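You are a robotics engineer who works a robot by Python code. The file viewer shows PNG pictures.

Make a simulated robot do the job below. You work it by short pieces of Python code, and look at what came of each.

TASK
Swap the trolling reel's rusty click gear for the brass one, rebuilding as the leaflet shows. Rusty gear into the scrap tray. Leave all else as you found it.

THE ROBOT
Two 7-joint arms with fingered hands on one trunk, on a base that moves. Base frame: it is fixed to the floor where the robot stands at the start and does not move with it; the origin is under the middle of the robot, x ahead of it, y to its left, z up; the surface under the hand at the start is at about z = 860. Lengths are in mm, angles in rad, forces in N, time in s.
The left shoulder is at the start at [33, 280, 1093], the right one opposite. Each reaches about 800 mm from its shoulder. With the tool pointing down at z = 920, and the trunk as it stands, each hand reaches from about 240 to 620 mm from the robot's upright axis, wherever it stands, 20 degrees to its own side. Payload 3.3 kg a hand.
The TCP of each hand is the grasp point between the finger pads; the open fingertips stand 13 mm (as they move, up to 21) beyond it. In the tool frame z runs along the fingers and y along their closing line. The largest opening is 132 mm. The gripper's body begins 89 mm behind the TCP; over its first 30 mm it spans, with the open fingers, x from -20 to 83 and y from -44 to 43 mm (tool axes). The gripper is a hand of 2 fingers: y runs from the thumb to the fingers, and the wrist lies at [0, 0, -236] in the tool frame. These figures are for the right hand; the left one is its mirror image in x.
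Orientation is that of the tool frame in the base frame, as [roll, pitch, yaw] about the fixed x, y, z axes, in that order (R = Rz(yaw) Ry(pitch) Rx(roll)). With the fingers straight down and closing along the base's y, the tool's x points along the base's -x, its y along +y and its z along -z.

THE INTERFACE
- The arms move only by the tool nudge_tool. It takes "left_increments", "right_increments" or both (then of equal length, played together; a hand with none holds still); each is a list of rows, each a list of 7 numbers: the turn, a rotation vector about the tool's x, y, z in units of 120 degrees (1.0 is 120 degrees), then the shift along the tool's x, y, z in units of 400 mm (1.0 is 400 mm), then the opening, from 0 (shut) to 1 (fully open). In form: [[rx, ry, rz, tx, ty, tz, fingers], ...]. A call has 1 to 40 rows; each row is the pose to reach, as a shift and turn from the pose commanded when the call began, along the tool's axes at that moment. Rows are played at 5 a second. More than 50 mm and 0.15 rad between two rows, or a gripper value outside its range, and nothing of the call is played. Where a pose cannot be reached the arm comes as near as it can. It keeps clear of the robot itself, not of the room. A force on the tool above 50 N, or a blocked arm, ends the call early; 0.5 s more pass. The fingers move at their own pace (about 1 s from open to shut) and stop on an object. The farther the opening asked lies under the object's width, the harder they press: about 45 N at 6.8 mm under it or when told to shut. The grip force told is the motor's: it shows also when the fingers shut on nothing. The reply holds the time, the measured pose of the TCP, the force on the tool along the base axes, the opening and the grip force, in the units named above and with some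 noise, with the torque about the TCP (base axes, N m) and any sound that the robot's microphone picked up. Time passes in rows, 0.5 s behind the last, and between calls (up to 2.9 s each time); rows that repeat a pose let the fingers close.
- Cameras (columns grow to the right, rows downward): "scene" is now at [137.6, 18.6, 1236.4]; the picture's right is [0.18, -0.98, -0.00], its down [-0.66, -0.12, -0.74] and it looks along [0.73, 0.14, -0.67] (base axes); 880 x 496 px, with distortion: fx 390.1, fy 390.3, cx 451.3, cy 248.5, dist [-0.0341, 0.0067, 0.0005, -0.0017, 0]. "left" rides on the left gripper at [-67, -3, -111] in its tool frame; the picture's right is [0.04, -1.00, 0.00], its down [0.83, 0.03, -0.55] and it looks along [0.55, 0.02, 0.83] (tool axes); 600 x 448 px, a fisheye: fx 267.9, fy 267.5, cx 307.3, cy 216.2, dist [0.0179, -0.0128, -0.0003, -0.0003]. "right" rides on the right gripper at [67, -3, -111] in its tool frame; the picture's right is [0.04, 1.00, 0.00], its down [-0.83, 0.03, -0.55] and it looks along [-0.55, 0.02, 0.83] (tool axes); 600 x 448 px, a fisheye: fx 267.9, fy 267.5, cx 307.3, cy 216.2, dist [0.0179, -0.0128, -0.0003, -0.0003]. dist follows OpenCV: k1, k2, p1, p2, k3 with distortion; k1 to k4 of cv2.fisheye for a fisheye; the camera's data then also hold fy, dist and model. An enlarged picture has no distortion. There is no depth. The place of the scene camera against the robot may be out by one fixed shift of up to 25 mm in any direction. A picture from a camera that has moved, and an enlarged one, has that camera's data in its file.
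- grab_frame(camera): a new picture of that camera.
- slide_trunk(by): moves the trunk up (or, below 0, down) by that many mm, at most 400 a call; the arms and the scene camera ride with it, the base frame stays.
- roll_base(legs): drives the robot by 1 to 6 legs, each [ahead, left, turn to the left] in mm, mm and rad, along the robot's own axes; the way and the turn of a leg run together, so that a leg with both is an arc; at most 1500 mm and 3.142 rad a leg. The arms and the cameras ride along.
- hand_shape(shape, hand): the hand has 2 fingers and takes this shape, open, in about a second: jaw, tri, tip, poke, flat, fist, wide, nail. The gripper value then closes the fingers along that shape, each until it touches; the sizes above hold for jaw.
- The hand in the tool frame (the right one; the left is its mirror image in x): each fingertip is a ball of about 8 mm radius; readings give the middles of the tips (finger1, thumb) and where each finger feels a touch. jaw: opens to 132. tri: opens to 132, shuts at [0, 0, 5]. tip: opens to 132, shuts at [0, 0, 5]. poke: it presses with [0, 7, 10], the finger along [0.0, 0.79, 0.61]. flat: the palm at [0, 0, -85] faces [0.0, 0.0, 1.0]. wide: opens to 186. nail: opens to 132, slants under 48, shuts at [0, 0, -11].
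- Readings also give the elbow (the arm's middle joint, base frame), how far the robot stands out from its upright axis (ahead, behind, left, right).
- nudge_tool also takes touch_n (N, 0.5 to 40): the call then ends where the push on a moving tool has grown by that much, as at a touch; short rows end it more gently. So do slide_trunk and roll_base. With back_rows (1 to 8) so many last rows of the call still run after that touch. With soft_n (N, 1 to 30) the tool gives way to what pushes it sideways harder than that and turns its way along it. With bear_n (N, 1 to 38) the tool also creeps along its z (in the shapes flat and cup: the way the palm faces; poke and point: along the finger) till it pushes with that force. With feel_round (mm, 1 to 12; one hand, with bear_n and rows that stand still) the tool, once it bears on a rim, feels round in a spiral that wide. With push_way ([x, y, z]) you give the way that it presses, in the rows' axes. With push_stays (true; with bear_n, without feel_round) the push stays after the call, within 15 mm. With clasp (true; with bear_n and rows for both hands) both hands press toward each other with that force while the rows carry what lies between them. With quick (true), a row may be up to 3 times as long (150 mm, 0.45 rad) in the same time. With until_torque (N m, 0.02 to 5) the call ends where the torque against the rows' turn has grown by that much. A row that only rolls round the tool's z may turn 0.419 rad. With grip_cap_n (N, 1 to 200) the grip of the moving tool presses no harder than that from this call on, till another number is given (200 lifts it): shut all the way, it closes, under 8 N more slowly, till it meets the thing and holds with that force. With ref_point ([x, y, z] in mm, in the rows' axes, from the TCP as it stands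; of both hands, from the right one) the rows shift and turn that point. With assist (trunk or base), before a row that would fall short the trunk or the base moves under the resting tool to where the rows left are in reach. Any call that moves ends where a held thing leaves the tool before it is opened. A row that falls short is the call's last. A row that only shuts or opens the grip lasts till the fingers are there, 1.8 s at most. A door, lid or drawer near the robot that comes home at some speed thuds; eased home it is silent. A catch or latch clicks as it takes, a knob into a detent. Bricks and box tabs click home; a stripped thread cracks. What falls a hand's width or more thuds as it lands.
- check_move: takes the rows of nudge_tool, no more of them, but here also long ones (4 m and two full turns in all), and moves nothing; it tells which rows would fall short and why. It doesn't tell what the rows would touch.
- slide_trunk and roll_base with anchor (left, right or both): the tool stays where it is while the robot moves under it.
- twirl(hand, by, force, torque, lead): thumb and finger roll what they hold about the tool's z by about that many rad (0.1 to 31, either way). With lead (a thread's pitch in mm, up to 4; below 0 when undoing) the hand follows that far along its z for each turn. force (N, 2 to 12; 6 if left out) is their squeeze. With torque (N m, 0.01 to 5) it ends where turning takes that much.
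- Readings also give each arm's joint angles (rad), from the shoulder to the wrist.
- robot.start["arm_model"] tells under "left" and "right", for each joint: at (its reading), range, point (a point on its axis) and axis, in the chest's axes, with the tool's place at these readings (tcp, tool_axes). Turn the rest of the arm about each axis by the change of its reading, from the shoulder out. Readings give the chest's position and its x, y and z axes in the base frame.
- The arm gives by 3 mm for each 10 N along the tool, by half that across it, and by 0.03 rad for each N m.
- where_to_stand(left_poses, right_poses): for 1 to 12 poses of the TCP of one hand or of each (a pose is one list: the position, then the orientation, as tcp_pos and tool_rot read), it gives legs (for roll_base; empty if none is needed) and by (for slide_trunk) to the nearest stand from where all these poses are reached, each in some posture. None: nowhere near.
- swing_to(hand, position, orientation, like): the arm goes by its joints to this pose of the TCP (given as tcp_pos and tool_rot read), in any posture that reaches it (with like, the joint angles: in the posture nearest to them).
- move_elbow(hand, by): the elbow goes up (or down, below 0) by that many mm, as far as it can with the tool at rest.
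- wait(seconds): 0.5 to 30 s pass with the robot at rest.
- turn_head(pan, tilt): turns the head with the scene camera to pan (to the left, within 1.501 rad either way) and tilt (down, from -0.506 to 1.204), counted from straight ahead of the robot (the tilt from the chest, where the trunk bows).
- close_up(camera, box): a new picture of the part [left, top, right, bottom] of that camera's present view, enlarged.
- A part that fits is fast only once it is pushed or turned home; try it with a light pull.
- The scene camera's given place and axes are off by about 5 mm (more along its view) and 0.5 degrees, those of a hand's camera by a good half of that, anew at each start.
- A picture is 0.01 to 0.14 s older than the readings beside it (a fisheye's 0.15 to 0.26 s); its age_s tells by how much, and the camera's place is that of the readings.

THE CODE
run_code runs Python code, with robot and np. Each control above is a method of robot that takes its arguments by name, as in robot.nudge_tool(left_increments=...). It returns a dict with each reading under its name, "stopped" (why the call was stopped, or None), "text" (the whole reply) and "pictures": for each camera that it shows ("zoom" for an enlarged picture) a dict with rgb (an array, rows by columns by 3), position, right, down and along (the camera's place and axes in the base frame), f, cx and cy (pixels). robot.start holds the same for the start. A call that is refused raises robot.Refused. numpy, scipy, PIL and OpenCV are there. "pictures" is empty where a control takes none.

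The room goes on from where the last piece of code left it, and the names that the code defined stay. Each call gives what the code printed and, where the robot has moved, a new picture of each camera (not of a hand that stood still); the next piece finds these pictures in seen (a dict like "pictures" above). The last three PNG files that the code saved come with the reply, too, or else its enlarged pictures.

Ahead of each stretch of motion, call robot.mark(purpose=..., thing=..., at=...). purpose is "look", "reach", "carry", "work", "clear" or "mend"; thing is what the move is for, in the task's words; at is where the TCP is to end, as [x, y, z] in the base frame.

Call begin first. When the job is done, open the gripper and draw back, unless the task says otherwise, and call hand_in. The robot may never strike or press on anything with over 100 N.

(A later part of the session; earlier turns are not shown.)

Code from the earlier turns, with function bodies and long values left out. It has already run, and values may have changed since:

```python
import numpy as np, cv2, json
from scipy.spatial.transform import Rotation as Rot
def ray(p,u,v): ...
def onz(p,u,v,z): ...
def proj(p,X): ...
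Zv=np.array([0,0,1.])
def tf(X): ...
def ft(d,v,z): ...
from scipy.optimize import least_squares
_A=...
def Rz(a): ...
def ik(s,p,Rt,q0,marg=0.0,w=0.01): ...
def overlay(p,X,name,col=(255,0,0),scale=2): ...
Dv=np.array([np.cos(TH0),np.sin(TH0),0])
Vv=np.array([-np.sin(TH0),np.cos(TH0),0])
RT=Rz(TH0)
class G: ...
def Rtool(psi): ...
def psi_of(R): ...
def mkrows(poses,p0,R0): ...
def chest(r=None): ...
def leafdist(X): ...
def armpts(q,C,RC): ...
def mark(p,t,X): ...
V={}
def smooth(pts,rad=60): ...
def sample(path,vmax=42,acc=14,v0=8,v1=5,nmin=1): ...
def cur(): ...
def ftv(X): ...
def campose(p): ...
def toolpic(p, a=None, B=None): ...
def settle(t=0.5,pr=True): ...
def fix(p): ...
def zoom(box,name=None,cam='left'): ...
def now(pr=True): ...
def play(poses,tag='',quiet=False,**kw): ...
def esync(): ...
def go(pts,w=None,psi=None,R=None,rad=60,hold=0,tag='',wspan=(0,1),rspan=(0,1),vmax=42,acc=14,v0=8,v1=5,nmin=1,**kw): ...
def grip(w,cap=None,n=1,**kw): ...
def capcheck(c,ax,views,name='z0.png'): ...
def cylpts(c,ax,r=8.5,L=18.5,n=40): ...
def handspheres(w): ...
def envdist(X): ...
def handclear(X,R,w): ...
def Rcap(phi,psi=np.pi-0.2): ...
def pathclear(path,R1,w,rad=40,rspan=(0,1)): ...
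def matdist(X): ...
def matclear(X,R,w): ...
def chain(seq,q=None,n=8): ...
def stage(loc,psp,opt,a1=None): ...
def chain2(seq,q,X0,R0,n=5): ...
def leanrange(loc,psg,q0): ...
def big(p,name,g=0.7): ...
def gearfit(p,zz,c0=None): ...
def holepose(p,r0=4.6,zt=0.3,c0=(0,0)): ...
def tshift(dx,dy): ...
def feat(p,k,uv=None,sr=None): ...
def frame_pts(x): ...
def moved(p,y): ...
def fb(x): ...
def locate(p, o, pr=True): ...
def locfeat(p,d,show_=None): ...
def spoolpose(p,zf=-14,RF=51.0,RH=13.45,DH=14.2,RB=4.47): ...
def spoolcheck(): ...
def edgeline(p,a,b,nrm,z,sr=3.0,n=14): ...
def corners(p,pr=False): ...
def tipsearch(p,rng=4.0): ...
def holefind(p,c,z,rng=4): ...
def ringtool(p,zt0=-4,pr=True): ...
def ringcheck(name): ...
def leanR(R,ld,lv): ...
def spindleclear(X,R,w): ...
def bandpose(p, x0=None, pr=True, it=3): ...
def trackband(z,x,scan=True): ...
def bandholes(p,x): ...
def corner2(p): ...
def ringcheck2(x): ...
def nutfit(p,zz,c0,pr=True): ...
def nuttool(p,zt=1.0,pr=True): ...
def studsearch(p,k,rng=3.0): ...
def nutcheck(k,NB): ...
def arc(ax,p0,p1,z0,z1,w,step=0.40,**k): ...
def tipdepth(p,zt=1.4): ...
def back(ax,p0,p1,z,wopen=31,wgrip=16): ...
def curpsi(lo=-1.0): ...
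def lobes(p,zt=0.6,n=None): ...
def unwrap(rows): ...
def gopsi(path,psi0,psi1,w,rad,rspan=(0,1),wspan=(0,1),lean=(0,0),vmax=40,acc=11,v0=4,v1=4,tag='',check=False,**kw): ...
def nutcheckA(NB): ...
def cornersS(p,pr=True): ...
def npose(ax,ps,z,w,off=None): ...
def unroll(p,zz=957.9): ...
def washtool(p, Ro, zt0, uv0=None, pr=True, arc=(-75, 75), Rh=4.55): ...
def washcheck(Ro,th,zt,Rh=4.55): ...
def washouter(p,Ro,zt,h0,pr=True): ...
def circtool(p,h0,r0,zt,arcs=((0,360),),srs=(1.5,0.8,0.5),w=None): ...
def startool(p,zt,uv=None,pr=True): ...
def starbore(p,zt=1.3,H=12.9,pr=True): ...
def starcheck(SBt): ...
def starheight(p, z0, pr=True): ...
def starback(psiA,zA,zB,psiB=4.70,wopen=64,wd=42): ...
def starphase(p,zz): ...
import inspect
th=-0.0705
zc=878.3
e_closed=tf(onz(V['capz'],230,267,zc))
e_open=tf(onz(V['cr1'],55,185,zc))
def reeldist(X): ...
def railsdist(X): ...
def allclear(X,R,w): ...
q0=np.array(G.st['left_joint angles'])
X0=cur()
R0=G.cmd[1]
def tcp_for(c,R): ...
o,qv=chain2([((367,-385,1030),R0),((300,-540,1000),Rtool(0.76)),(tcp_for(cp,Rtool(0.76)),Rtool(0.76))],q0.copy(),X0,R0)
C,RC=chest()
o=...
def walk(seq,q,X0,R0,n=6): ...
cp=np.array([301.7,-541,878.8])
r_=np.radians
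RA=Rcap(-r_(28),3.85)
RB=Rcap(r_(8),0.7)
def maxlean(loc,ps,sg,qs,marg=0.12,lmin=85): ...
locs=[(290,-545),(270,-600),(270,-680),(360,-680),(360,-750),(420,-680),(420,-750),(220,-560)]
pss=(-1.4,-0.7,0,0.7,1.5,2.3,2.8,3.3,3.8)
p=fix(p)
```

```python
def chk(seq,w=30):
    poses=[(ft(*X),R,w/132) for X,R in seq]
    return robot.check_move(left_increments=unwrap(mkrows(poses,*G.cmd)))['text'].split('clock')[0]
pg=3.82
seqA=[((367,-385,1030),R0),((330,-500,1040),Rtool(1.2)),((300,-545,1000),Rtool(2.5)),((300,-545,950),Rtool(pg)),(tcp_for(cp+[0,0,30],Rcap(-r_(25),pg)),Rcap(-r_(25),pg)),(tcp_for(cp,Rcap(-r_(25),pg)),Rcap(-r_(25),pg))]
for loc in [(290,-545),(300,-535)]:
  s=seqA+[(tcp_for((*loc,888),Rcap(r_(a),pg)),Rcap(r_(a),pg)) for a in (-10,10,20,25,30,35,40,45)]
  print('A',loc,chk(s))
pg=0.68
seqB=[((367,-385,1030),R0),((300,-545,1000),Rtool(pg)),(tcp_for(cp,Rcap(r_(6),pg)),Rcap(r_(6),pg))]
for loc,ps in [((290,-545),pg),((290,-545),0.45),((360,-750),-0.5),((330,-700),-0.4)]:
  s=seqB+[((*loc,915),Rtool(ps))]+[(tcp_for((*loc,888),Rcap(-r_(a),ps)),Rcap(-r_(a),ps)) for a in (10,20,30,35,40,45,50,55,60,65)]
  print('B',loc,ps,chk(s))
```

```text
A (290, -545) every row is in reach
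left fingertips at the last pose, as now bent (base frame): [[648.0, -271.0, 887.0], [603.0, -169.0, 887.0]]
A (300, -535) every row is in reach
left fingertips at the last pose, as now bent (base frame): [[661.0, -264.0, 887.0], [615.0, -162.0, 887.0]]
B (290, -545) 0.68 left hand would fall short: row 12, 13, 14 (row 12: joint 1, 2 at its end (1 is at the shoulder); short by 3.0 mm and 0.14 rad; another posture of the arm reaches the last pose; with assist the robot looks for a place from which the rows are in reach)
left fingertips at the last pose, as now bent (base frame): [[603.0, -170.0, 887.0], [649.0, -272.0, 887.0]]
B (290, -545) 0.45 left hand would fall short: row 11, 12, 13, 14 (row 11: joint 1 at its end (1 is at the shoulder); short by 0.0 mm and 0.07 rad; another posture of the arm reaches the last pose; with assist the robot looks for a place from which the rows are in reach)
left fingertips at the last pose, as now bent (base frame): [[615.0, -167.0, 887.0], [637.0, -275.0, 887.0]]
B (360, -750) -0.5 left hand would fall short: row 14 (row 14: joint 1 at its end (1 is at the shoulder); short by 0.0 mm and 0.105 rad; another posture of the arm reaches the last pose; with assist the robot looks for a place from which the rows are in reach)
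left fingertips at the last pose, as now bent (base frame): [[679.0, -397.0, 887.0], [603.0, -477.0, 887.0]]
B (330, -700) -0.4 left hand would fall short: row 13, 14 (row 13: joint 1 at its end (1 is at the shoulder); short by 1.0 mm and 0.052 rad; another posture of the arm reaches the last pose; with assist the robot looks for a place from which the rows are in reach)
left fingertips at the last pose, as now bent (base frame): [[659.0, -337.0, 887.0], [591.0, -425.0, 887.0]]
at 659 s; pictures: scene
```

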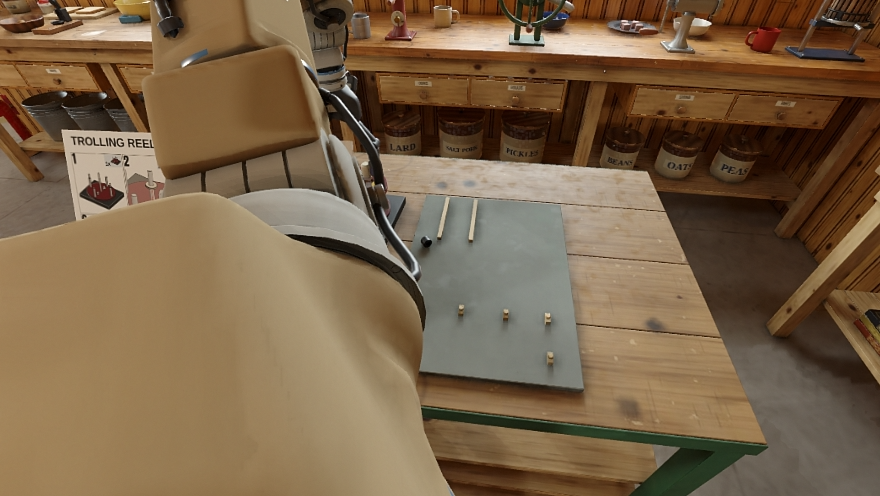

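```python
def gocap(path,psi0,psi1,phi0,phi1,w,rad,rspan=(0,1),pspan=(0,1),wspan=(0,1),vmax=40,acc=11,v0=4,v1=4,nmin=1,pre=(),post=(),tag='',check=False,**kw):
    nmin=max(nmin,int(np.ceil(np.hypot((psi1-psi0)/(rspan[1]-rspan[0]),(phi1-phi0)/(pspan[1]-pspan[0]))/0.14))+1)
    X=sample(smooth([cur()]+list(path),rad),vmax,acc,v0,v1,nmin); n=len(X); poses=list(pre); worst={}
    g0=poses[-1][2] if poses else G.g
    for i,x in enumerate(X):
        t=(i+1)/n; b,c,a=[np.clip((t-s[0])/(s[1]-s[0]),0,1) for s in (rspan,pspan,wspan)]
        g=g0 if w is None else g0+(w/132-g0)*a; R=Rcap(phi0+(phi1-phi0)*c,psi0+(psi1-psi0)*b); poses.append((ft(*x),R,g))
        for k,v in allclear(x,R,max(g*132,getattr(G,'held',0))).items():
            if v<worst.get(k,(1e9,))[0]: worst[k]=(v,x.round().tolist())
    poses+=[(poses[-1][0],poses[-1][1],g/132) for g in post]
    if check:
        print(len(poses),worst); print(robot.check_move(left_increments=unwrap(mkrows(poses,*G.cmd)))['text'].split('\n')[0]); return
    return play(poses,tag,**kw)
PG=0.68; PH=r_(7)
print(cur(),psi_of(G.cmd[1]),G.g)
RB=Rcap(PH,PG); hov=tcp_for((301.7,-541,903),RB); print(hov)
X=cur(); pre=[(G.cmd[0],G.cmd[1],108/132)]
args=([X+[0,0,45],(hov[0]+3,hov[1]+10,1025),hov],psi_of(G.cmd[1]),PG,0,PH,30,[22,55]); kws=dict(rspan=(0.2,0.85),pspan=(0.5,1),wspan=(0.3,0.8),pre=pre,vmax=36,acc=9,v1=3)
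gocap(*args,**kws,check=True)
```

```text
[ 368.1 -385.1  986.8] -0.06299795793239452 0.0
[ 302.2 -540.6  908. ]
13 {'plate': (51.8, [302.0, -541.0, 908.0]), 'ring': (35.7, [368.0, -385.0, 995.0]), 'nut': (23.2, [368.0, -385.0, 995.0]), 'knob': (4.5, [368.0, -385.0, 995.0]), 'bar': (10.7, [368.0, -385.0, 995.0]), 'star': (31.6, [368.0, -385.0, 995.0]), 'sheet': (70.0, [305.0, -533.0, 984.0]), 'foot': (60.5, [302.0, -541.0, 908.0]), 'rails': (16.6, [302.0, -541.0, 908.0]), 'mat_body': (120.7, [302.0, -541.0, 908.0]), 'mat_fing': (36.6, [302.0, -541.0, 908.0])}
every row is in reach
at 659 s; pictures: scene
```

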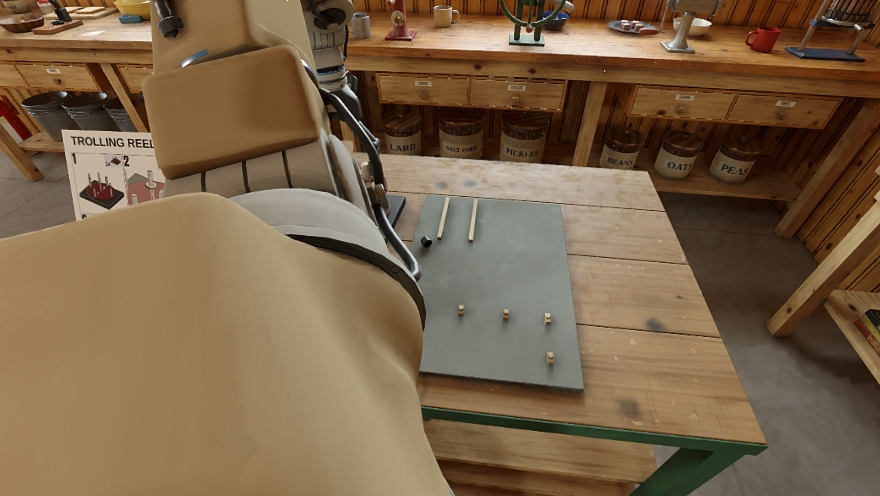

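```python
X=cur()
mark('clear','crank',X)
r=grip(110)
print(r['left_gripper_width'])
if r['left_gripper_width']>105:
    mark('reach','cap',tcp_for((301.7,-541,879),RB))
    gocap([X+[0,0,50],(hov[0]+3,hov[1]+10,1030),hov],psi_of(G.cmd[1]),PG,0,PH,30,[22,55],rspan=(0.2,0.85),pspan=(0.5,1),wspan=(0.3,0.8),vmax=36,acc=9,v1=3,tag='toCap')
    t,R=settle()
    p=zoom([245,100,375,230],'cp1.png'); V['cp1']=p; big(p,'cp1.png',0.55)
```

```text
grip t660.1 tcp [ 367.1 -384.3  985.6] psi -0.065 lean 0.002 0.005 F [-0.  -0.   0.3] M [-0.0, -0.02, 0.01] w 109.6 gf 0.1
109.6
toCap t663.0 tcp [ 301.8 -539.8  906.3] psi 0.679 lean -0.095 -0.075 F [-0.2 -0.4  0.4] M [0.03, 0.03, -0.01] w 27.0 gf 0.1
 t663.5 tcp [ 302.  -539.9  906.5] psi 0.679 lean -0.095 -0.075 F [0.1 0.3 0.2] M [-0.0, 0.02, -0.05] w 30.5 gf 0.1
   cam-tcp [ 299.8 -539.6  905.2] psi 0.6800 lean -0.0964 -0.0744 cmd [ 302.2 -540.6  908. ]
at 663 s; pictures: scene, left, cp1.png
```

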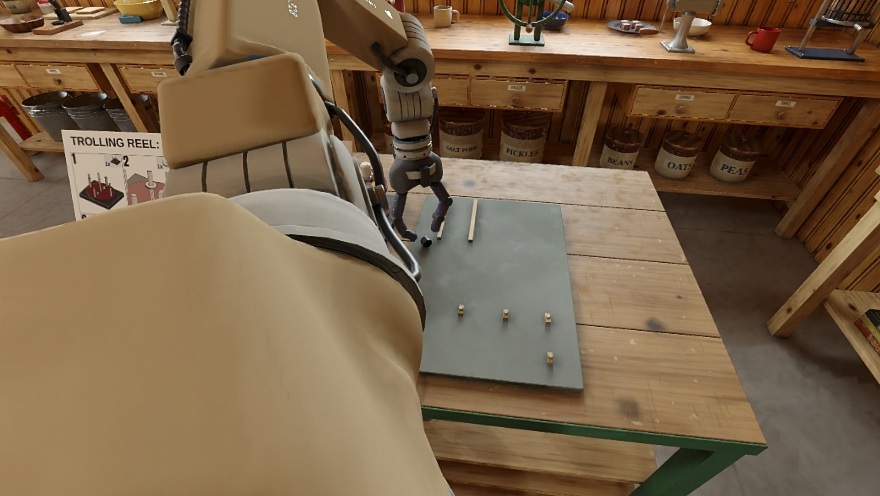

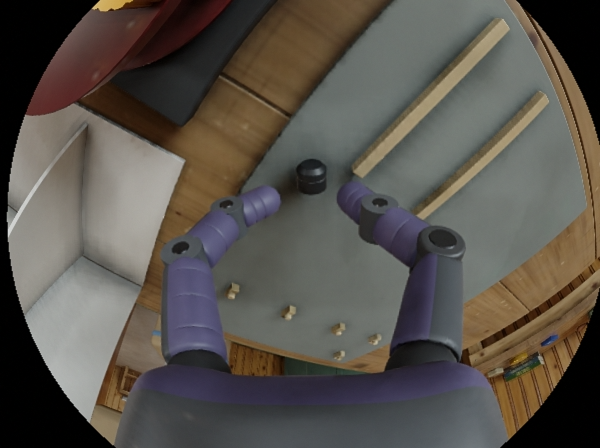

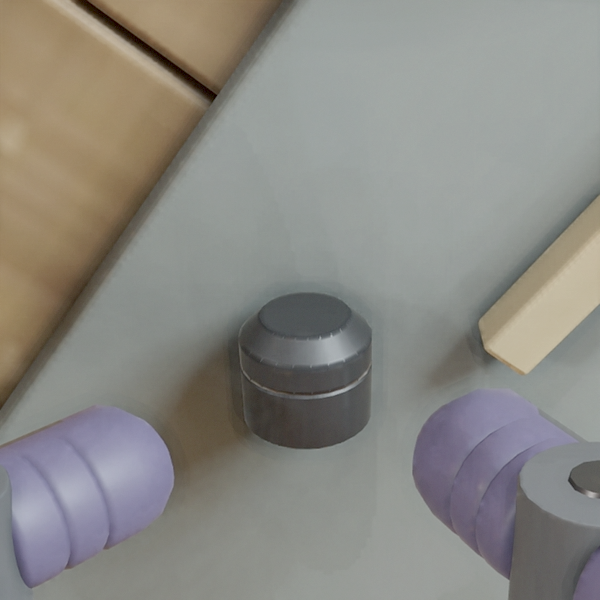

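```python
Ts=[]; Rs=[]
for i in range(8):
    t,R=now(False); Ts.append(tf(t)); Rs.append(R)
Ts=np.array(Ts); print(Ts.mean(0).round(2).tolist(),Ts.std(0).round(2).tolist())
p=zoom([275,135,365,225],'cp2.png'); V['cp2']=p; big(p,'cp2.png',0.5)
```

```text
[299.85, -539.55, 905.24] [0.0, 0.0, 0.0]
at 663 s; pictures: cp2.png
```

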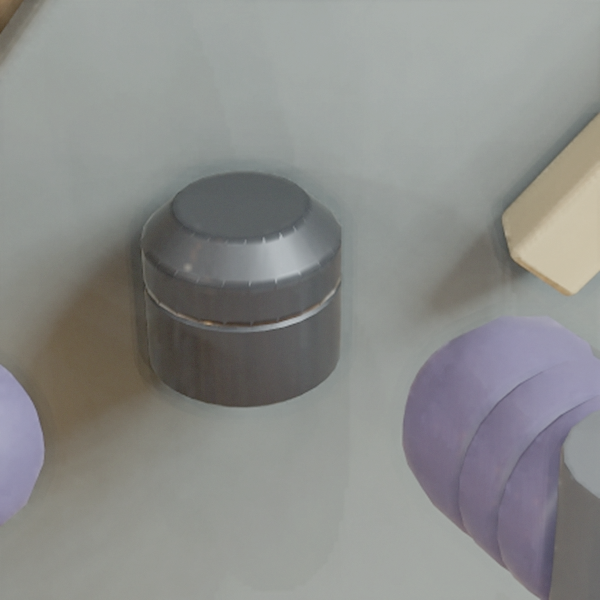

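```python
def shifted(p,T):
    q=dict(p); q['position']=p['position']+ft(*T)-campose(p)[0]; return q
Tnow=np.array([301.2,-539.7,906.0]); q=shifted(V['cp2'],Tnow)
def capcirc(c,a,zc,s,r,n=720):
    u=np.array([np.cos(a),np.sin(a),0]); n_=np.array([-np.sin(a),np.cos(a),0]); t=np.linspace(0,2*np.pi,n)
    return np.array([*c,zc])+s*u+r*(np.cos(t)[:,None]*n_+np.sin(t)[:,None]*np.array([0,0,1.]))
obs={'top':[(172,207),(310,203),(242,171),(243,240),(190,229),(296,225)],'ch':[(142,240),(342,232),(244,286),(170,271),(318,265)],'gr':[(244,329),(170,314),(318,308)],'op':[(246,407),(170,388),(320,381),(149,358),(340,350)]}
def fcap(y):
    c=y[:2]; a,r,rt,L,sc,sg=y[2:]; zc=869.8+r; res=[]
    for k,(s,rr) in {'top':(L,rt),'ch':(sc,r),'gr':(sg,r),'op':(0,r)}.items():
        uv=proj(q,ftv(capcirc(c,a,zc,s,rr,2000)))
        res+=[np.min(np.linalg.norm(uv-np.array(o_),axis=1)) for o_ in obs[k]]
    return np.array(res)
s=least_squares(fcap,[295,-546,0.68,8.75,6,16,13,9],diff_step=1e-5,x_scale=[1,1,.05,.3,.3,.5,.5,.5]); y=s.x; print(y.round(2).tolist(),np.abs(s.fun).max())
CAPY=y.copy()
# rail: near-left top corner and near-right top corner
def tri(obsl):
    A=np.zeros((3,3)); b=np.zeros(3)
    for pp,u,v in obsl:
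        o_,d=ray(pp,u,v); d=d/np.linalg.norm(d); M=np.eye(3)-np.outer(d,d); A+=M; b+=M@o_
    return tf(np.linalg.solve(A,b))
for z in (869.8,875,876,878): print(z,[tf(onz(q,u,v,z)).round(1).tolist() for u,v in [(502,215),(513,256),(567,295)]])
print('TL',tri([(q,513,256),(V['capz'],424,180)]), 'TR',tri([(q,567,295),(V['capz'],481,172)]), 'TL cr1', tri([(q,513,256),(V['cr1'],80,74)]))
overlay(q,ftv(np.vstack([capcirc(y[:2],y[2],869.8+y[3],s_,rr,60) for s_,rr in ((y[5],y[4]),(y[6],y[3]),(y[7],y[3]),(0,y[3]))])),'ov.png',(0,255,0),2)
```

```text
[296.92, -546.16, 0.67, 8.82, 5.99, 15.21, 12.5, 8.13] 1.809722183862626
869.8 [[318.6, -560.1, 869.8], [316.0, -563.9, 869.8], [315.9, -571.1, 869.8]]
875 [[320.4, -557.5, 875.0], [317.9, -561.2, 875.0], [317.8, -568.1, 875.0]]
876 [[320.7, -557.0, 876.0], [318.2, -560.7, 876.0], [318.2, -567.5, 876.0]]
878 [[321.4, -556.0, 878.0], [319.0, -559.6, 878.0], [318.9, -566.4, 878.0]]
TL [ 319.4 -559.2  878.9] TR [ 319.6 -566.1  879. ] TL cr1 [ 317.7 -560.2  876.3]
at 663 s; pictures: ov.png
```

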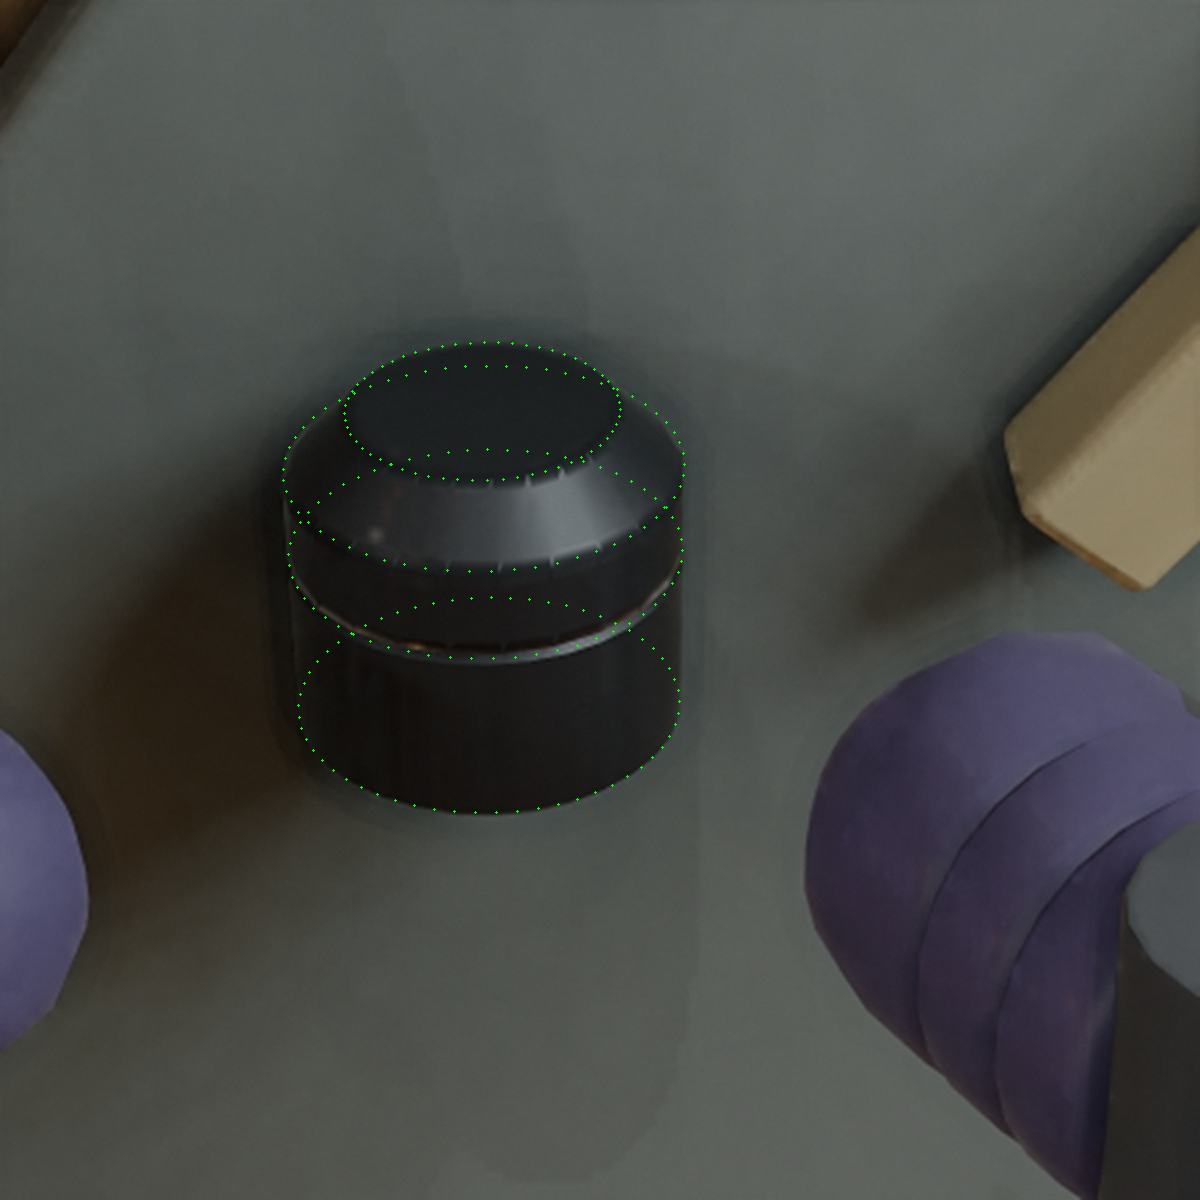

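```python
a=CAPY[2]; u_=np.array([np.cos(a),np.sin(a),0]); n_=np.array([np.sin(a),-np.cos(a),0])
# where the two balls are in the tool frame, from their outlines
p=V['cp1']; qt=toolpic(p)
def ballfit(pts,c0,r=8.0):
    D=[]
    for u,v in pts:
        o_,d=ray(qt,u,v); D.append((o_,d/np.linalg.norm(d)))
    f=lambda y:[np.linalg.norm(np.cross(np.array([y[0],y[1],5.0])-o_,d))-y[2] for o_,d in D]
    s=least_squares(f,[*c0,r]); return s.x.round(2),np.abs(s.fun).max().round(2)
print(ballfit([(174,478),(166,445),(150,422),(108,406),(168,505)],(0,23)),ballfit([(413,457),(420,428),(445,402),(485,390),(422,492)],(0,-23)),G.st['left_fingertips'],G.st['left_gripper_width'])
Rt_=RT.T@G.cmd[1]; print('tool y',Rt_[:,1],'n',n_)
M=np.array([*CAPY[:2],0])+5.5*u_-0.4*n_+[0,0,885.0]
Tt=M-Rt_@np.array([0,-0.4,5.0]); print(M,Tt,Tt-Tnow)
```

```text
(array([ 0. , 22.3,  8.4]), np.float64(0.11)) (array([ -0.6, -23.2,   8.1]), np.float64(0.08)) [[0.5, 23.5, 4.9], [0.4, -24.1, 4.7]] 30.5
tool y [-0.6  0.8  0. ] n [ 0.6 -0.8  0. ]
[ 301.  -542.4  885. ] [ 301.2 -541.7  890. ] [  0.  -2. -16.]
at 663 s; pictures: none, as the robot has not moved
```

```python
X=cur()+(Tt-Tnow)
r=go([cur()+[0,-1.8,-5],X],w=21.5,rad=3,wspan=(0,0.45),vmax=4,acc=1.2,v0=2,v1=1,hold=1,tag='down',touch_n=2.5)
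t,R=now()
p=zoom([262,145,352,235],'cp3.png'); V['cp3']=p; big(p,'cp3.png',0.5); print(r['left_fingertips'])
```

```text
down t665.0 tcp [ 300.9 -542.7  891.3] psi 0.679 lean -0.097 -0.074 F [-0.3  0.  -0.2] M [-0.04, -0.0, -0.01] w 20.0 gf 0.1
   cam-tcp [ 301.7 -542.5  890.3] psi 0.6781 lean -0.0957 -0.0762 cmd [ 302.2 -542.7  891.9]
[[0.3, 19.3, 5.2], [0.6, -19.0, 3.5]]
at 665 s; pictures: scene, left, cp3.png
```

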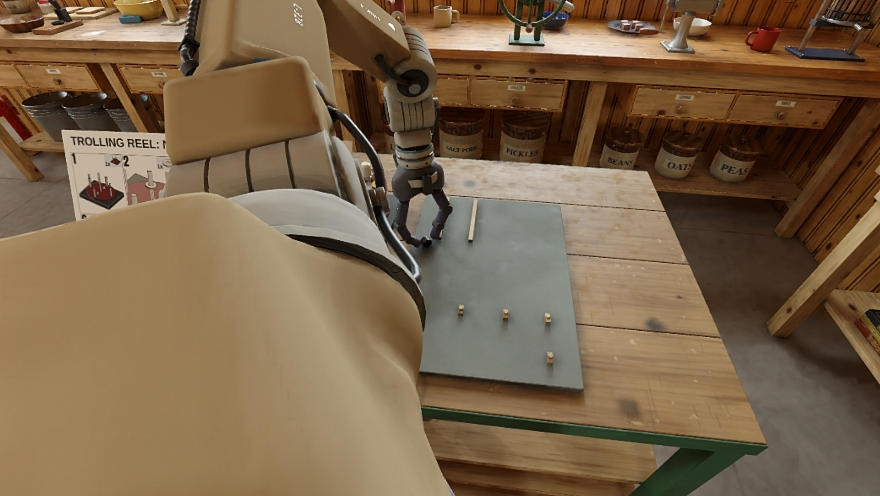

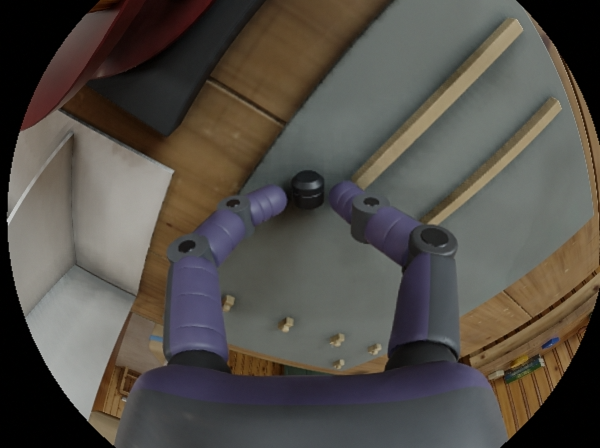

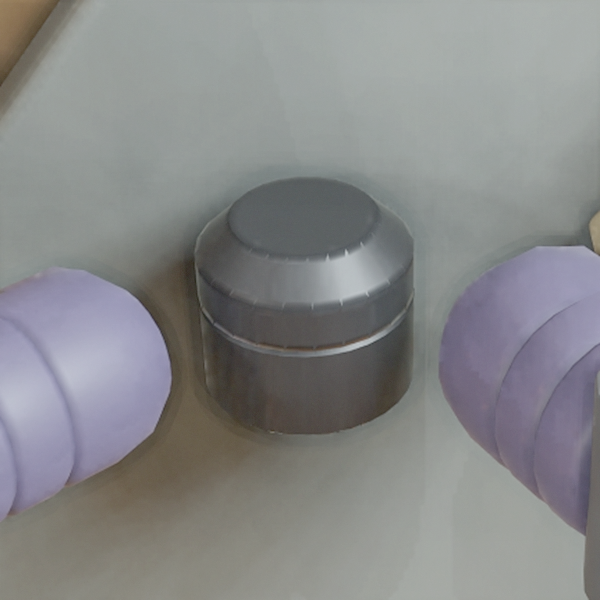

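```python
p=V['cp3']; qt=toolpic(p)
Tnow=np.array([301.3,-542.6,890.6]); q=shifted(p,Tnow)
obs={'top':[(226,219),(380,213),(303,177),(304,259),(250,248),(360,244)],'ch':[(195,252),(414,246),(305,307),(230,294),(380,288)],'gr':[(305,353),(230,336),(382,329)],'op':[(308,435),(228,416),(388,409),(207,385),(410,378)]}
s=least_squares(fcap,CAPY,diff_step=1e-5,x_scale=[1,1,.05,.3,.3,.5,.5,.5]); y=s.x; print(y.round(2).tolist(),np.abs(s.fun).max())
bl=ballfit([(172,375),(160,325),(130,290),(55,267),(155,432)],(0,19)); br=ballfit([(439,360),(448,315),(490,270),(560,246),(452,412)],(0,-19)); print(bl,br)
Rq=RT.T@campose(q)[1]; a=y[2]; u_=np.array([np.cos(a),np.sin(a),0]); n_=np.array([np.sin(a),-np.cos(a),0]); O=np.array([*y[:2],869.8+y[3]])
for b in (bl,br):
    B=Tnow+Rq@np.array([b[0][0],b[0][1],5]); print('s %.2f n %.2f dz %.2f'%((B-O)@u_,(B-O)@n_,(B-O)[2]))
overlay(q,ftv(np.vstack([capcirc(y[:2],y[2],869.8+y[3],s_,rr,60) for s_,rr in ((y[5],y[4]),(y[6],y[3]),(y[7],y[3]),(0,y[3]))])),'ov.png',(0,255,0),1)
```

```text
[296.73, -546.49, 0.67, 8.7, 6.05, 15.18, 12.56, 8.39] 1.9368500208669874
(array([-0.4, 19. ,  8.5]), np.float64(0.03)) (array([ -0. , -19.8,   9. ]), np.float64(0.18))
s 5.55 n -19.20 dz 7.10
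s 5.64 n 19.56 dz 7.12
at 665 s; pictures: ov.png
```

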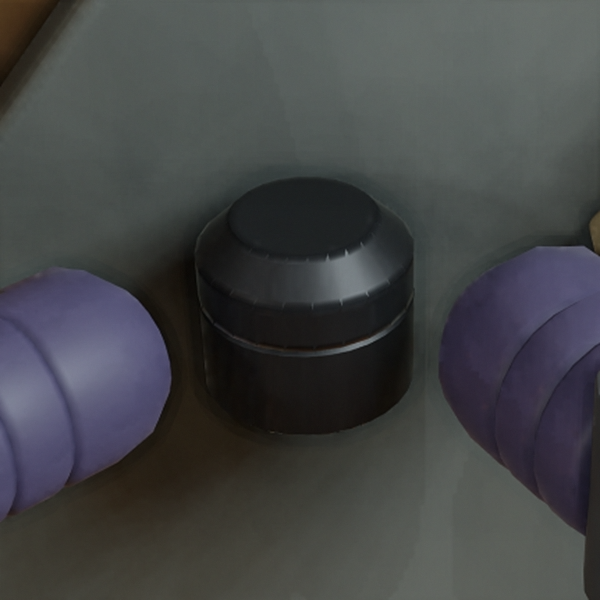

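```python
X=cur()-1.4*n_+[0,0,-4.8]
r=go([cur()-1.4*n_+[0,0,-2],X],rad=1,vmax=1.3,acc=0.6,v0=1,v1=0.6,tag='down',touch_n=2.0)
if not r['stopped']:
    X2=cur()+0.3*n_+[0,0,-0.8]; R=G.cmd[1]
    r=play([(ft(*cur()),R,16/132),(ft(*X2),R,0.0),(ft(*X2),R,0.0),(ft(*X2),R,0.0)],'grip',grip_cap_n=4)
t,R=now()
p=zoom([262,145,352,235],'cp4.png'); V['cp4']=p; big(p,'cp4.png',0.5); print(r['left_fingertips'])
```

```text
Traceback (most recent call last):
  File "code263", line 2, in <module>
    r=go([cur()-1.4*n_+[0,0,-2],X],rad=1,vmax=1.3,acc=0.6,v0=1,v1=0.6,tag='down',touch_n=2.0)
  File "code86", line 11, in go
    return play(poses,tag,**kw)
  File "code70", line 4, in play
    r=robot.nudge_tool(left_increments=rows,**kw); G.st=r; G.g=poses[-1][2]
Refused: row 1 steps farther than a row can; nothing moved
at 665 s; pictures: scene
```

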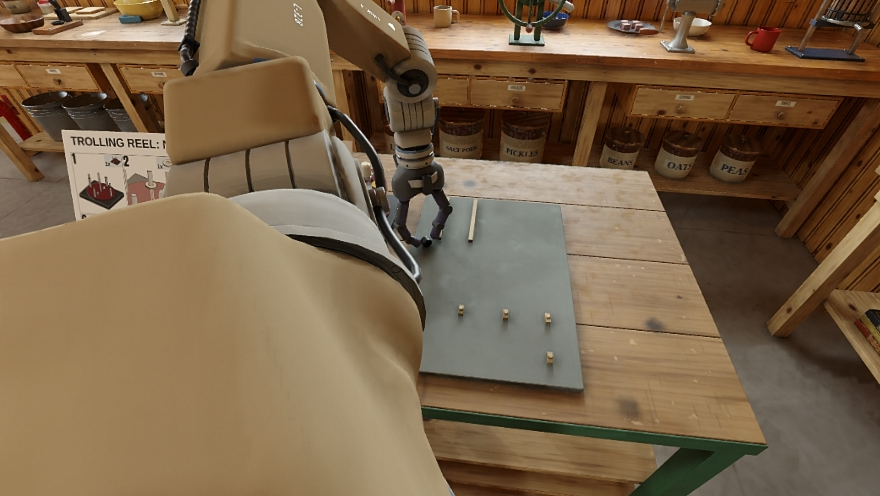

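```python
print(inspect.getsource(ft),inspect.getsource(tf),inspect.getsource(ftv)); print(O, RT, G.cmd[0], cur())
import types
names=set()
for n,f in list(globals().items()):
    if isinstance(f,types.FunctionType) and n in ['ft','tf','ftv','go','play','grip','cur','now','settle','show','psi_of','Rtool','Rcap','Rlean','campose','fix','toolpic','proj','ray','onz','locate','moved','findc','edgepts','fitc','circ','tipsearch','studsearch','circtool','intool','zoom','save','mark','mkrows','sample','smooth','allclear','reeldist','envdist','handspheres','fkj','ik','armpts','leafdist']:
        names|={x for x in f.__code__.co_names if x in globals() and not callable(globals()[x]) and not isinstance(globals()[x],types.ModuleType)}
print(names)
d=dict(l.split(': ',1) for l in G.log[-1][2].split('\n') if ': ' in l); print(d['left_tcp_pos'],G.log[-1][1].tolist())
```

```text
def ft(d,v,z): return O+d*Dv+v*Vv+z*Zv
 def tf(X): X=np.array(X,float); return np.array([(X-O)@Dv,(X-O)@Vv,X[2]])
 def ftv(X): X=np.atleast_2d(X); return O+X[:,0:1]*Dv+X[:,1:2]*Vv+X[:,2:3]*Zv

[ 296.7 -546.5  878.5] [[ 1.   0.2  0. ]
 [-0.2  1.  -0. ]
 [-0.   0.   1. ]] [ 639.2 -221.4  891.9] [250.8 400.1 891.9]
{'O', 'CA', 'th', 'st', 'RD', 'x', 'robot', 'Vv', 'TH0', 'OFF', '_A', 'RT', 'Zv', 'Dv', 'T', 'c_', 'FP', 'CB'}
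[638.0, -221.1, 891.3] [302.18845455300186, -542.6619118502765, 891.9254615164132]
at 665 s; pictures: none, as the robot has not moved
```

```python
L_=G.log[-1][1]; O=G.cmd[0]-L_[0]*Dv-L_[1]*Vv-L_[2]*Zv; O_KEEP=O.copy()
print(O.tolist(),cur(),tf(campose(V['cr1'])[0]),tf(campose(V['crankgrip'])[0]))
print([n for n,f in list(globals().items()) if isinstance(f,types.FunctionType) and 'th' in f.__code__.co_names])
```

```text
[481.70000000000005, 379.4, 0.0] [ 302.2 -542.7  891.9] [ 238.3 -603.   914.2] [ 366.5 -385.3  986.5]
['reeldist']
at 665 s; pictures: none, as the robot has not moved
```

```python
X=cur()-1.4*n_+[0,0,-4.8]
r=go([cur()-1.4*n_+[0,0,-2],X],rad=1,vmax=1.3,acc=0.6,v0=1,v1=0.6,tag='down',touch_n=2.0)
if not r['stopped']:
    X2=cur()+0.3*n_+[0,0,-0.8]; R=G.cmd[1]
    r=play([(ft(*cur()),R,16/132),(ft(*X2),R,0.0),(ft(*X2),R,0.0),(ft(*X2),R,0.0)],'grip',grip_cap_n=4)
t,R=now()
p=zoom([262,145,352,235],'cp4.png'); V['cp4']=p; big(p,'cp4.png',0.5); print(r['left_fingertips'])
```

```text
down t666.2 tcp [ 300.7 -540.7  886.5] psi 0.679 lean -0.097 -0.074 F [-0.6  0.2  0.6] M [-0.02, 0.01, 0.01] w 19.8 gf 0.0
   > left_touch: [-, [-0.9, -26.5, 9.3]]
grip t667.4 tcp [ 300.5 -541.2  885.7] psi 0.679 lean -0.097 -0.074 F [0.1 0.4 0.5] M [0.02, -0.01, -0.03] w 17.9 gf 4.1
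   > left_touch: [[-0.7, 8.2, 4.3], [0.3, -8.5, 5.3]]
   cam-tcp [ 300.8 -540.3  884.4] psi 0.6782 lean -0.0968 -0.0749 cmd [ 301.5 -541.8  886.3]
[[0.2, 14.3, 3.8], [-0.3, -15.0, 4.1]]
at 667 s; pictures: scene, left, cp4.png
```

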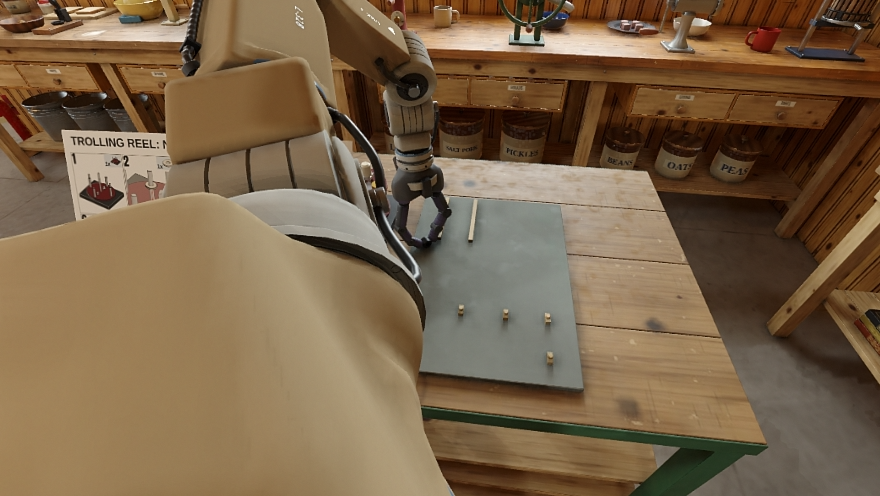

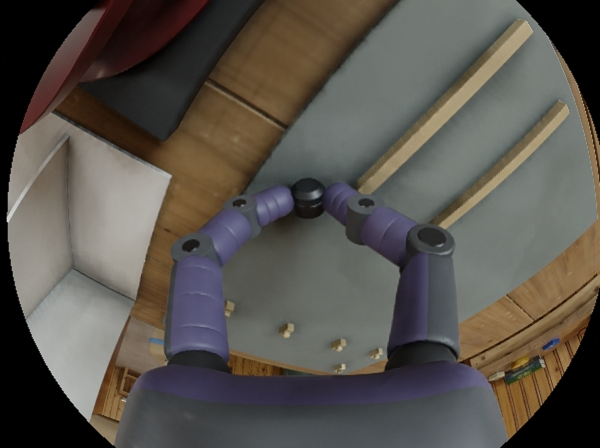

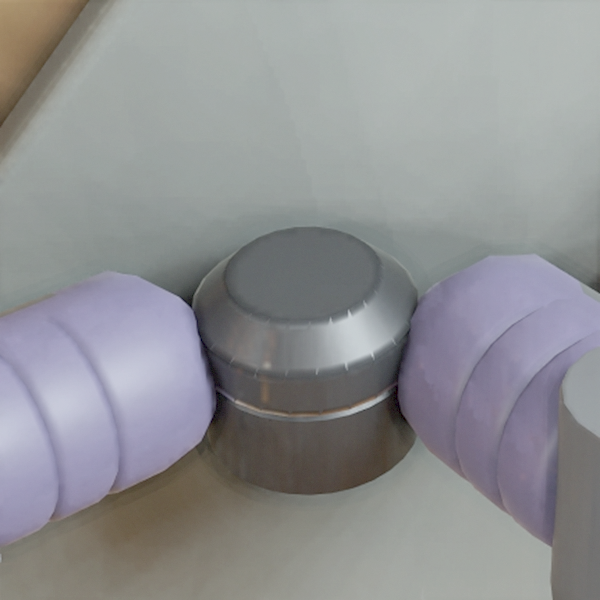

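```python
G.held=18
PH2=-r_(50); R2=Rcap(PH2,PG); X=cur()
E=tcp_for((290,-545,886.5),R2); print(X,E)
args=([X+[-2,0,12],E+[0,0,6],E],PG,PG,PH,PH2,None,[6,4]); kws=dict(pspan=(0.15,1),vmax=5,acc=1.5,v0=2,v1=1.5,nmin=12)
gocap(*args,**kws,check=True)
qq=walk([(X+[-2,0,12],RB),(E,R2)],np.array(G.st['left_joint angles']),X,RB)
print(G.st['left_joint angles'])
```

```text
[ 301.5 -541.8  886.3] [ 287.  -547.4  889.7]
12 {'plate': (45.6, [301.0, -542.0, 888.0]), 'ring': (38.2, [301.0, -542.0, 888.0]), 'nut': (28.5, [301.0, -542.0, 888.0]), 'knob': (31.2, [301.0, -542.0, 888.0]), 'bar': (34.9, [301.0, -542.0, 888.0]), 'star': (58.0, [301.0, -542.0, 888.0]), 'sheet': (70.3, [298.0, -543.0, 897.0]), 'foot': (54.0, [301.0, -542.0, 888.0]), 'rails': (0.6, [301.0, -542.0, 888.0]), 'mat_body': (64.6, [287.0, -547.0, 890.0]), 'mat_fing': (15.3, [287.0, -547.0, 890.0])}
left hand would fall short: row 12 (row 12: joint 1, 2 at its end (1 is at the shoulder); short by 2.0 mm and 0.052 rad; another posture of the arm reaches the last pose; with assist the robot looks for a place from which the rows are in reach)
   [ 300. -542.  898.] leaf 120 err 0.0 marg 0.58 q [0.11, 1.99, -0.86, 1.69, -0.74, 0.44, -1.27] elbow [ 180. -429. 1324.]
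   [ 287. -547.  890.] leaf 110 err 23.8 marg 0.02 q [-1.13, 2.55, 0.01, 2.17, -1.12, -0.34, 0.01] elbow [ 175. -677. 1298.]
[0.094, 1.957, -0.864, 1.669, -0.728, 0.431, -1.283]
at 667 s; pictures: scene
```

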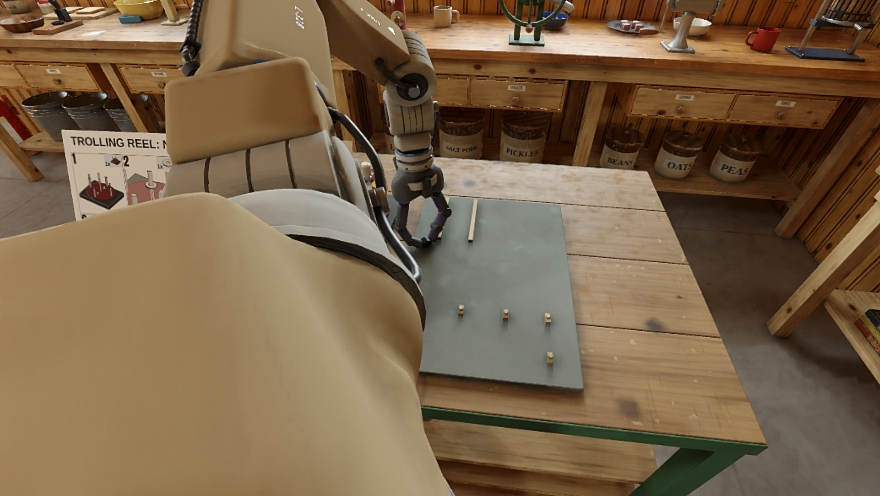

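```python
import re
def maxswing(loc,ps,z=882,angs=(40,44,46,48,50,52,54,56,58,60)):
    seq=[(X+[-2,0,12],RB)]+[(tcp_for((*loc,z+8),Rcap(-r_(a),ps)),Rcap(-r_(a),ps)) for a in (5,15,25,33)]+[(tcp_for((*loc,z),Rcap(-r_(a),ps)),Rcap(-r_(a),ps)) for a in angs]
    t=chk(seq,0)
    m=re.search(r'short: row (\d+)',t)
    return angs[-1] if not m else (angs[int(m.group(1))-7] if int(m.group(1))>6 else 0)
for loc in [(290,-545),(300,-535),(298,-541),(280,-535),(330,-540),(360,-537)]:
    print(loc,[(ps,maxswing(loc,ps)) for ps in (0.4,0.68,0.9,1.1)])
```

```text
(290, -545) [(0.4, 46), (0.68, 48), (0.9, 48), (1.1, 48)]
(300, -535) [(0.4, 48), (0.68, 48), (0.9, 50), (1.1, 48)]
(298, -541) [(0.4, 48), (0.68, 48), (0.9, 48), (1.1, 48)]
(280, -535) [(0.4, 46), (0.68, 48), (0.9, 48), (1.1, 48)]
(330, -540) [(0.4, 50), (0.68, 50), (0.9, 48), (1.1, 46)]
(360, -537) [(0.4, 54), (0.68, 52), (0.9, 48), (1.1, 46)]
at 667 s; pictures: scene
```

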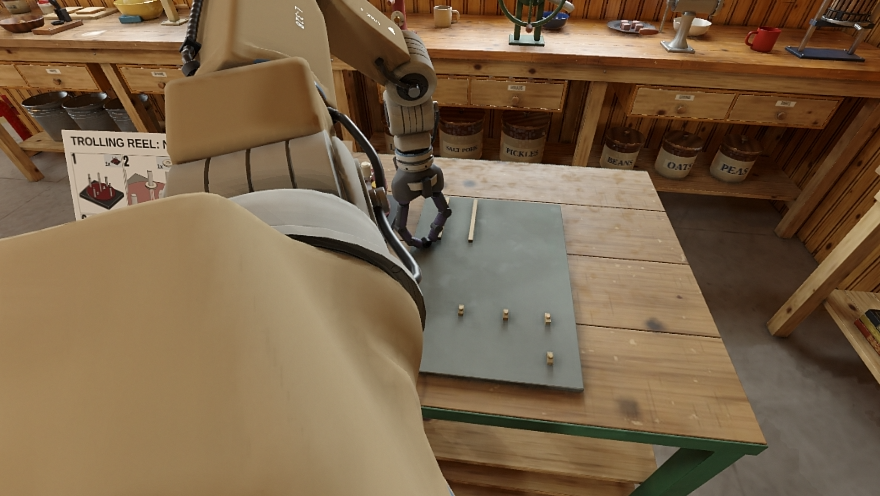

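```python
def maxswing2(loc,ps,z=882,angs=(46,50,53,56,59,62,65,68,71)):
    mid=((loc[0]+300)/2,(loc[1]-542)/2)
    seq=[(X+[-2,0,22],RB),(tcp_for((*mid,905),Rcap(-r_(10),(ps+PG)/2)),Rcap(-r_(10),(ps+PG)/2))]+[(tcp_for((*loc,z+12),Rcap(-r_(a),ps)),Rcap(-r_(a),ps)) for a in (22,32,40)]+[(tcp_for((*loc,z),Rcap(-r_(a),ps)),Rcap(-r_(a),ps)) for a in angs]
    t=chk(seq,0); m=re.search(r'short: row (\d+)',t)
    am=angs[-1] if not m else (angs[int(m.group(1))-7] if int(m.group(1))>6 else 0)
    if am==0: return 0,0
    seq=seq[:5]+[(tcp_for((*loc,z),Rcap(-r_(am-3),ps)),Rcap(-r_(am-3),ps))]
    o_,_=chain2(seq,np.array(G.st['left_joint angles']),X,RB,n=3)
    return am,min(x[0] for x in o_)
for loc in [(400,-595),(370,-665),(410,-670),(350,-720),(390,-720),(360,-760)]:
    print(loc,[(ps,maxswing2(loc,ps)) for ps in (-0.7,-0.5,-0.3,-0.1,0.15)])
```

```text
(400, -595) [(-0.7, (71, 1)), (-0.5, (65, 0)), (-0.3, (65, 3)), (-0.1, (65, 50)), (0.15, (71, 26))]
(370, -665) [(-0.7, (65, 0)), (-0.5, (62, 13)), (-0.3, (62, 74)), (-0.1, (56, 121)), (0.15, (50, 121))]
(410, -670) [(-0.7, (65, 7)), (-0.5, (65, 1)), (-0.3, (65, 83)), (-0.1, (59, 121)), (0.15, (50, 121))]
(350, -720) [(-0.7, (62, 37)), (-0.5, (56, 78)), (-0.3, (59, 121)), (-0.1, (50, 121)), (0.15, (46, 121))]
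(390, -720) [(-0.7, (65, 18)), (-0.5, (62, 76)), (-0.3, (62, 121)), (-0.1, (53, 121)), (0.15, (46, 121))]
(360, -760) [(-0.7, (59, 68)), (-0.5, (59, 121)), (-0.3, (53, 121)), (-0.1, (50, 121)), (0.15, (0, 0))]
at 667 s; pictures: scene
```

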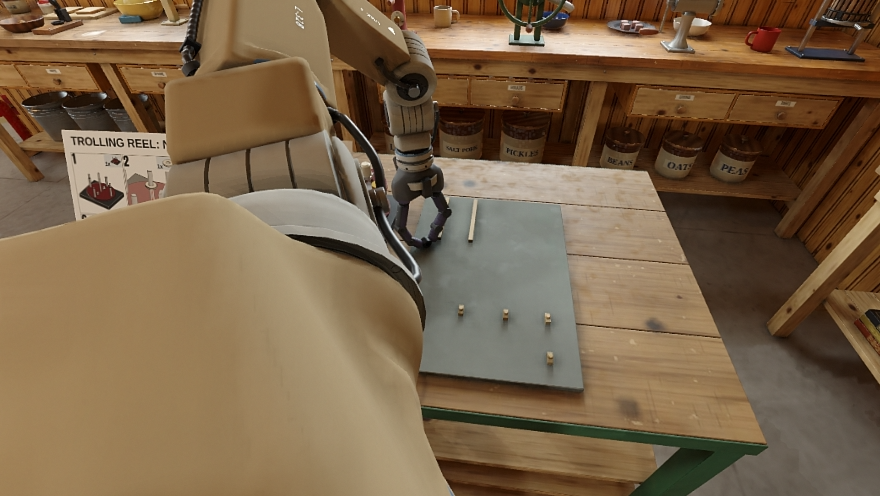

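```python
PS2=-0.2; PH2=-r_(55); R2=Rcap(PH2,PS2); LOC=np.array([380,-685.]); X=cur()
E=tcp_for((*LOC,889),R2); print(X,E)
args=([X+[-1.5,1,30],E+[0,0,28],E],PG,PS2,PH,PH2,None,[18,18]); kws=dict(pspan=(0.2,0.95),rspan=(0.15,0.8),vmax=18,acc=3,v0=2.5,v1=2,nmin=18)
gocap(*args,**kws,check=True)
XX=sample(smooth([X]+args[0],args[6]),18,3,2.5,2,18); n=len(XX); seq=[]
for i,x in enumerate(XX):
    t=(i+1)/n; b,c=[np.clip((t-s[0])/(s[1]-s[0]),0,1) for s in (kws['rspan'],kws['pspan'])]
    seq.append((x,Rcap(PH+(PH2-PH)*c,PG+(PS2-PG)*b)))
qq=walk(seq,np.array(G.st['left_joint angles']),X,RB,n=1)
print(chk(seq+[(tcp_for((*LOC,880),R2),R2),((373,-684,884),Rtool(PS2))],0))
```

```text
[ 301.5 -541.8  886.3] [ 376.  -684.2  891.9]
18 {'plate': (46.4, [301.0, -542.0, 890.0]), 'ring': (39.9, [301.0, -542.0, 890.0]), 'nut': (30.0, [301.0, -542.0, 890.0]), 'knob': (31.1, [301.0, -542.0, 890.0]), 'bar': (35.6, [301.0, -542.0, 890.0]), 'star': (58.7, [301.0, -542.0, 890.0]), 'sheet': (79.9, [301.0, -542.0, 904.0]), 'foot': (55.0, [301.0, -542.0, 890.0]), 'rails': (1.8, [301.0, -542.0, 890.0]), 'mat_body': (59.3, [376.0, -684.0, 892.0]), 'mat_fing': (16.8, [376.0, -684.0, 892.0])}
every row is in reach
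   [ 301. -542.  890.] leaf 121 err 0.0 marg 0.60 q [0.09, 1.96, -0.85, 1.67, -0.74, 0.43, -1.28] elbow [ 183. -430. 1317.]
   [ 301. -541.  896.] leaf 122 err 0.0 marg 0.59 q [0.1, 1.98, -0.85, 1.68, -0.74, 0.44, -1.27] elbow [ 182. -429. 1322.]
   [ 301. -542.  904.] leaf 123 err 0.0 marg 0.57 q [0.1, 2.0, -0.85, 1.69, -0.75, 0.46, -1.29] elbow [ 179. -430. 1328.]
   [ 303. -546.  913.] leaf 124 err 0.0 marg 0.54 q [0.07, 2.03, -0.79, 1.72, -0.77, 0.44, -1.33] elbow [ 178. -435. 1336.]
   [ 308. -557.  917.] leaf 129 err 0.0 marg 0.52 q [0.0, 2.04, -0.69, 1.77, -0.8, 0.34, -1.34] elbow [ 180. -445. 1341.]
   [ 316. -570.  917.] leaf 137 err 0.0 marg 0.52 q [-0.08, 2.05, -0.58, 1.81, -0.82, 0.24, -1.34] elbow [ 183. -456. 1342.]
   [ 323. -584.  917.] leaf 147 err 0.0 marg 0.51 q [-0.17, 2.06, -0.47, 1.85, -0.84, 0.14, -1.35] elbow [ 187. -469. 1343.]
   [ 331. -599.  918.] leaf 156 err 0.0 marg 0.49 q [-0.26, 2.07, -0.38, 1.88, -0.84, 0.04, -1.35] elbow [ 189. -482. 1344.]
   [ 338. -613.  918.] leaf 165 err 0.0 marg 0.47 q [-0.34, 2.09, -0.31, 1.92, -0.83, -0.06, -1.35] elbow [ 192. -494. 1344.]
   [ 346. -627.  918.] leaf 171 err 0.0 marg 0.45 q [-0.42, 2.11, -0.25, 1.95, -0.81, -0.17, -1.36] elbow [ 193. -506. 1344.]
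   [ 353. -641.  919.] leaf 177 err 0.0 marg 0.44 q [-0.48, 2.13, -0.2, 1.98, -0.79, -0.28, -1.37] elbow [ 195. -517. 1342.]
   [ 361. -655.  919.] leaf 181 err 0.0 marg 0.43 q [-0.55, 2.14, -0.16, 2.0, -0.76, -0.4, -1.4] elbow [ 197. -527. 1339.]
   [ 368. -669.  919.] leaf 180 err 0.0 marg 0.42 q [-0.6, 2.14, -0.14, 2.01, -0.72, -0.52, -1.45] elbow [ 199. -533. 1334.]
   [ 373. -679.  916.] leaf 171 err 0.0 marg 0.44 q [-0.65, 2.13, -0.14, 2.03, -0.64, -0.65, -1.53] elbow [ 203. -534. 1326.]
   [ 376. -684.  908.] leaf 161 err 0.0 marg 0.41 q [-0.75, 2.11, -0.11, 2.04, -0.59, -0.8, -1.55] elbow [ 208. -540. 1311.]
   [ 376. -684.  900.] leaf 154 err 0.0 marg 0.27 q [-0.88, 2.11, -0.04, 2.04, -0.58, -0.95, -1.51] elbow [ 212. -551. 1295.]
   [ 376. -684.  895.] leaf 150 err 0.1 marg 0.14 q [-1.01, 2.11, 0.04, 2.03, -0.6, -1.09, -1.46] elbow [ 215. -561. 1277.]
   [ 376. -684.  892.] leaf 149 err 0.0 marg 0.11 q [-1.04, 2.11, 0.06, 2.02, -0.59, -1.1, -1.46] elbow [ 215. -563. 1274.]
every row is in reach
left fingertips at the last pose, as now bent (base frame): [[678.0, -363.0, 879.0], [664.0, -390.0, 879.0]]
at 667 s; pictures: scene
```

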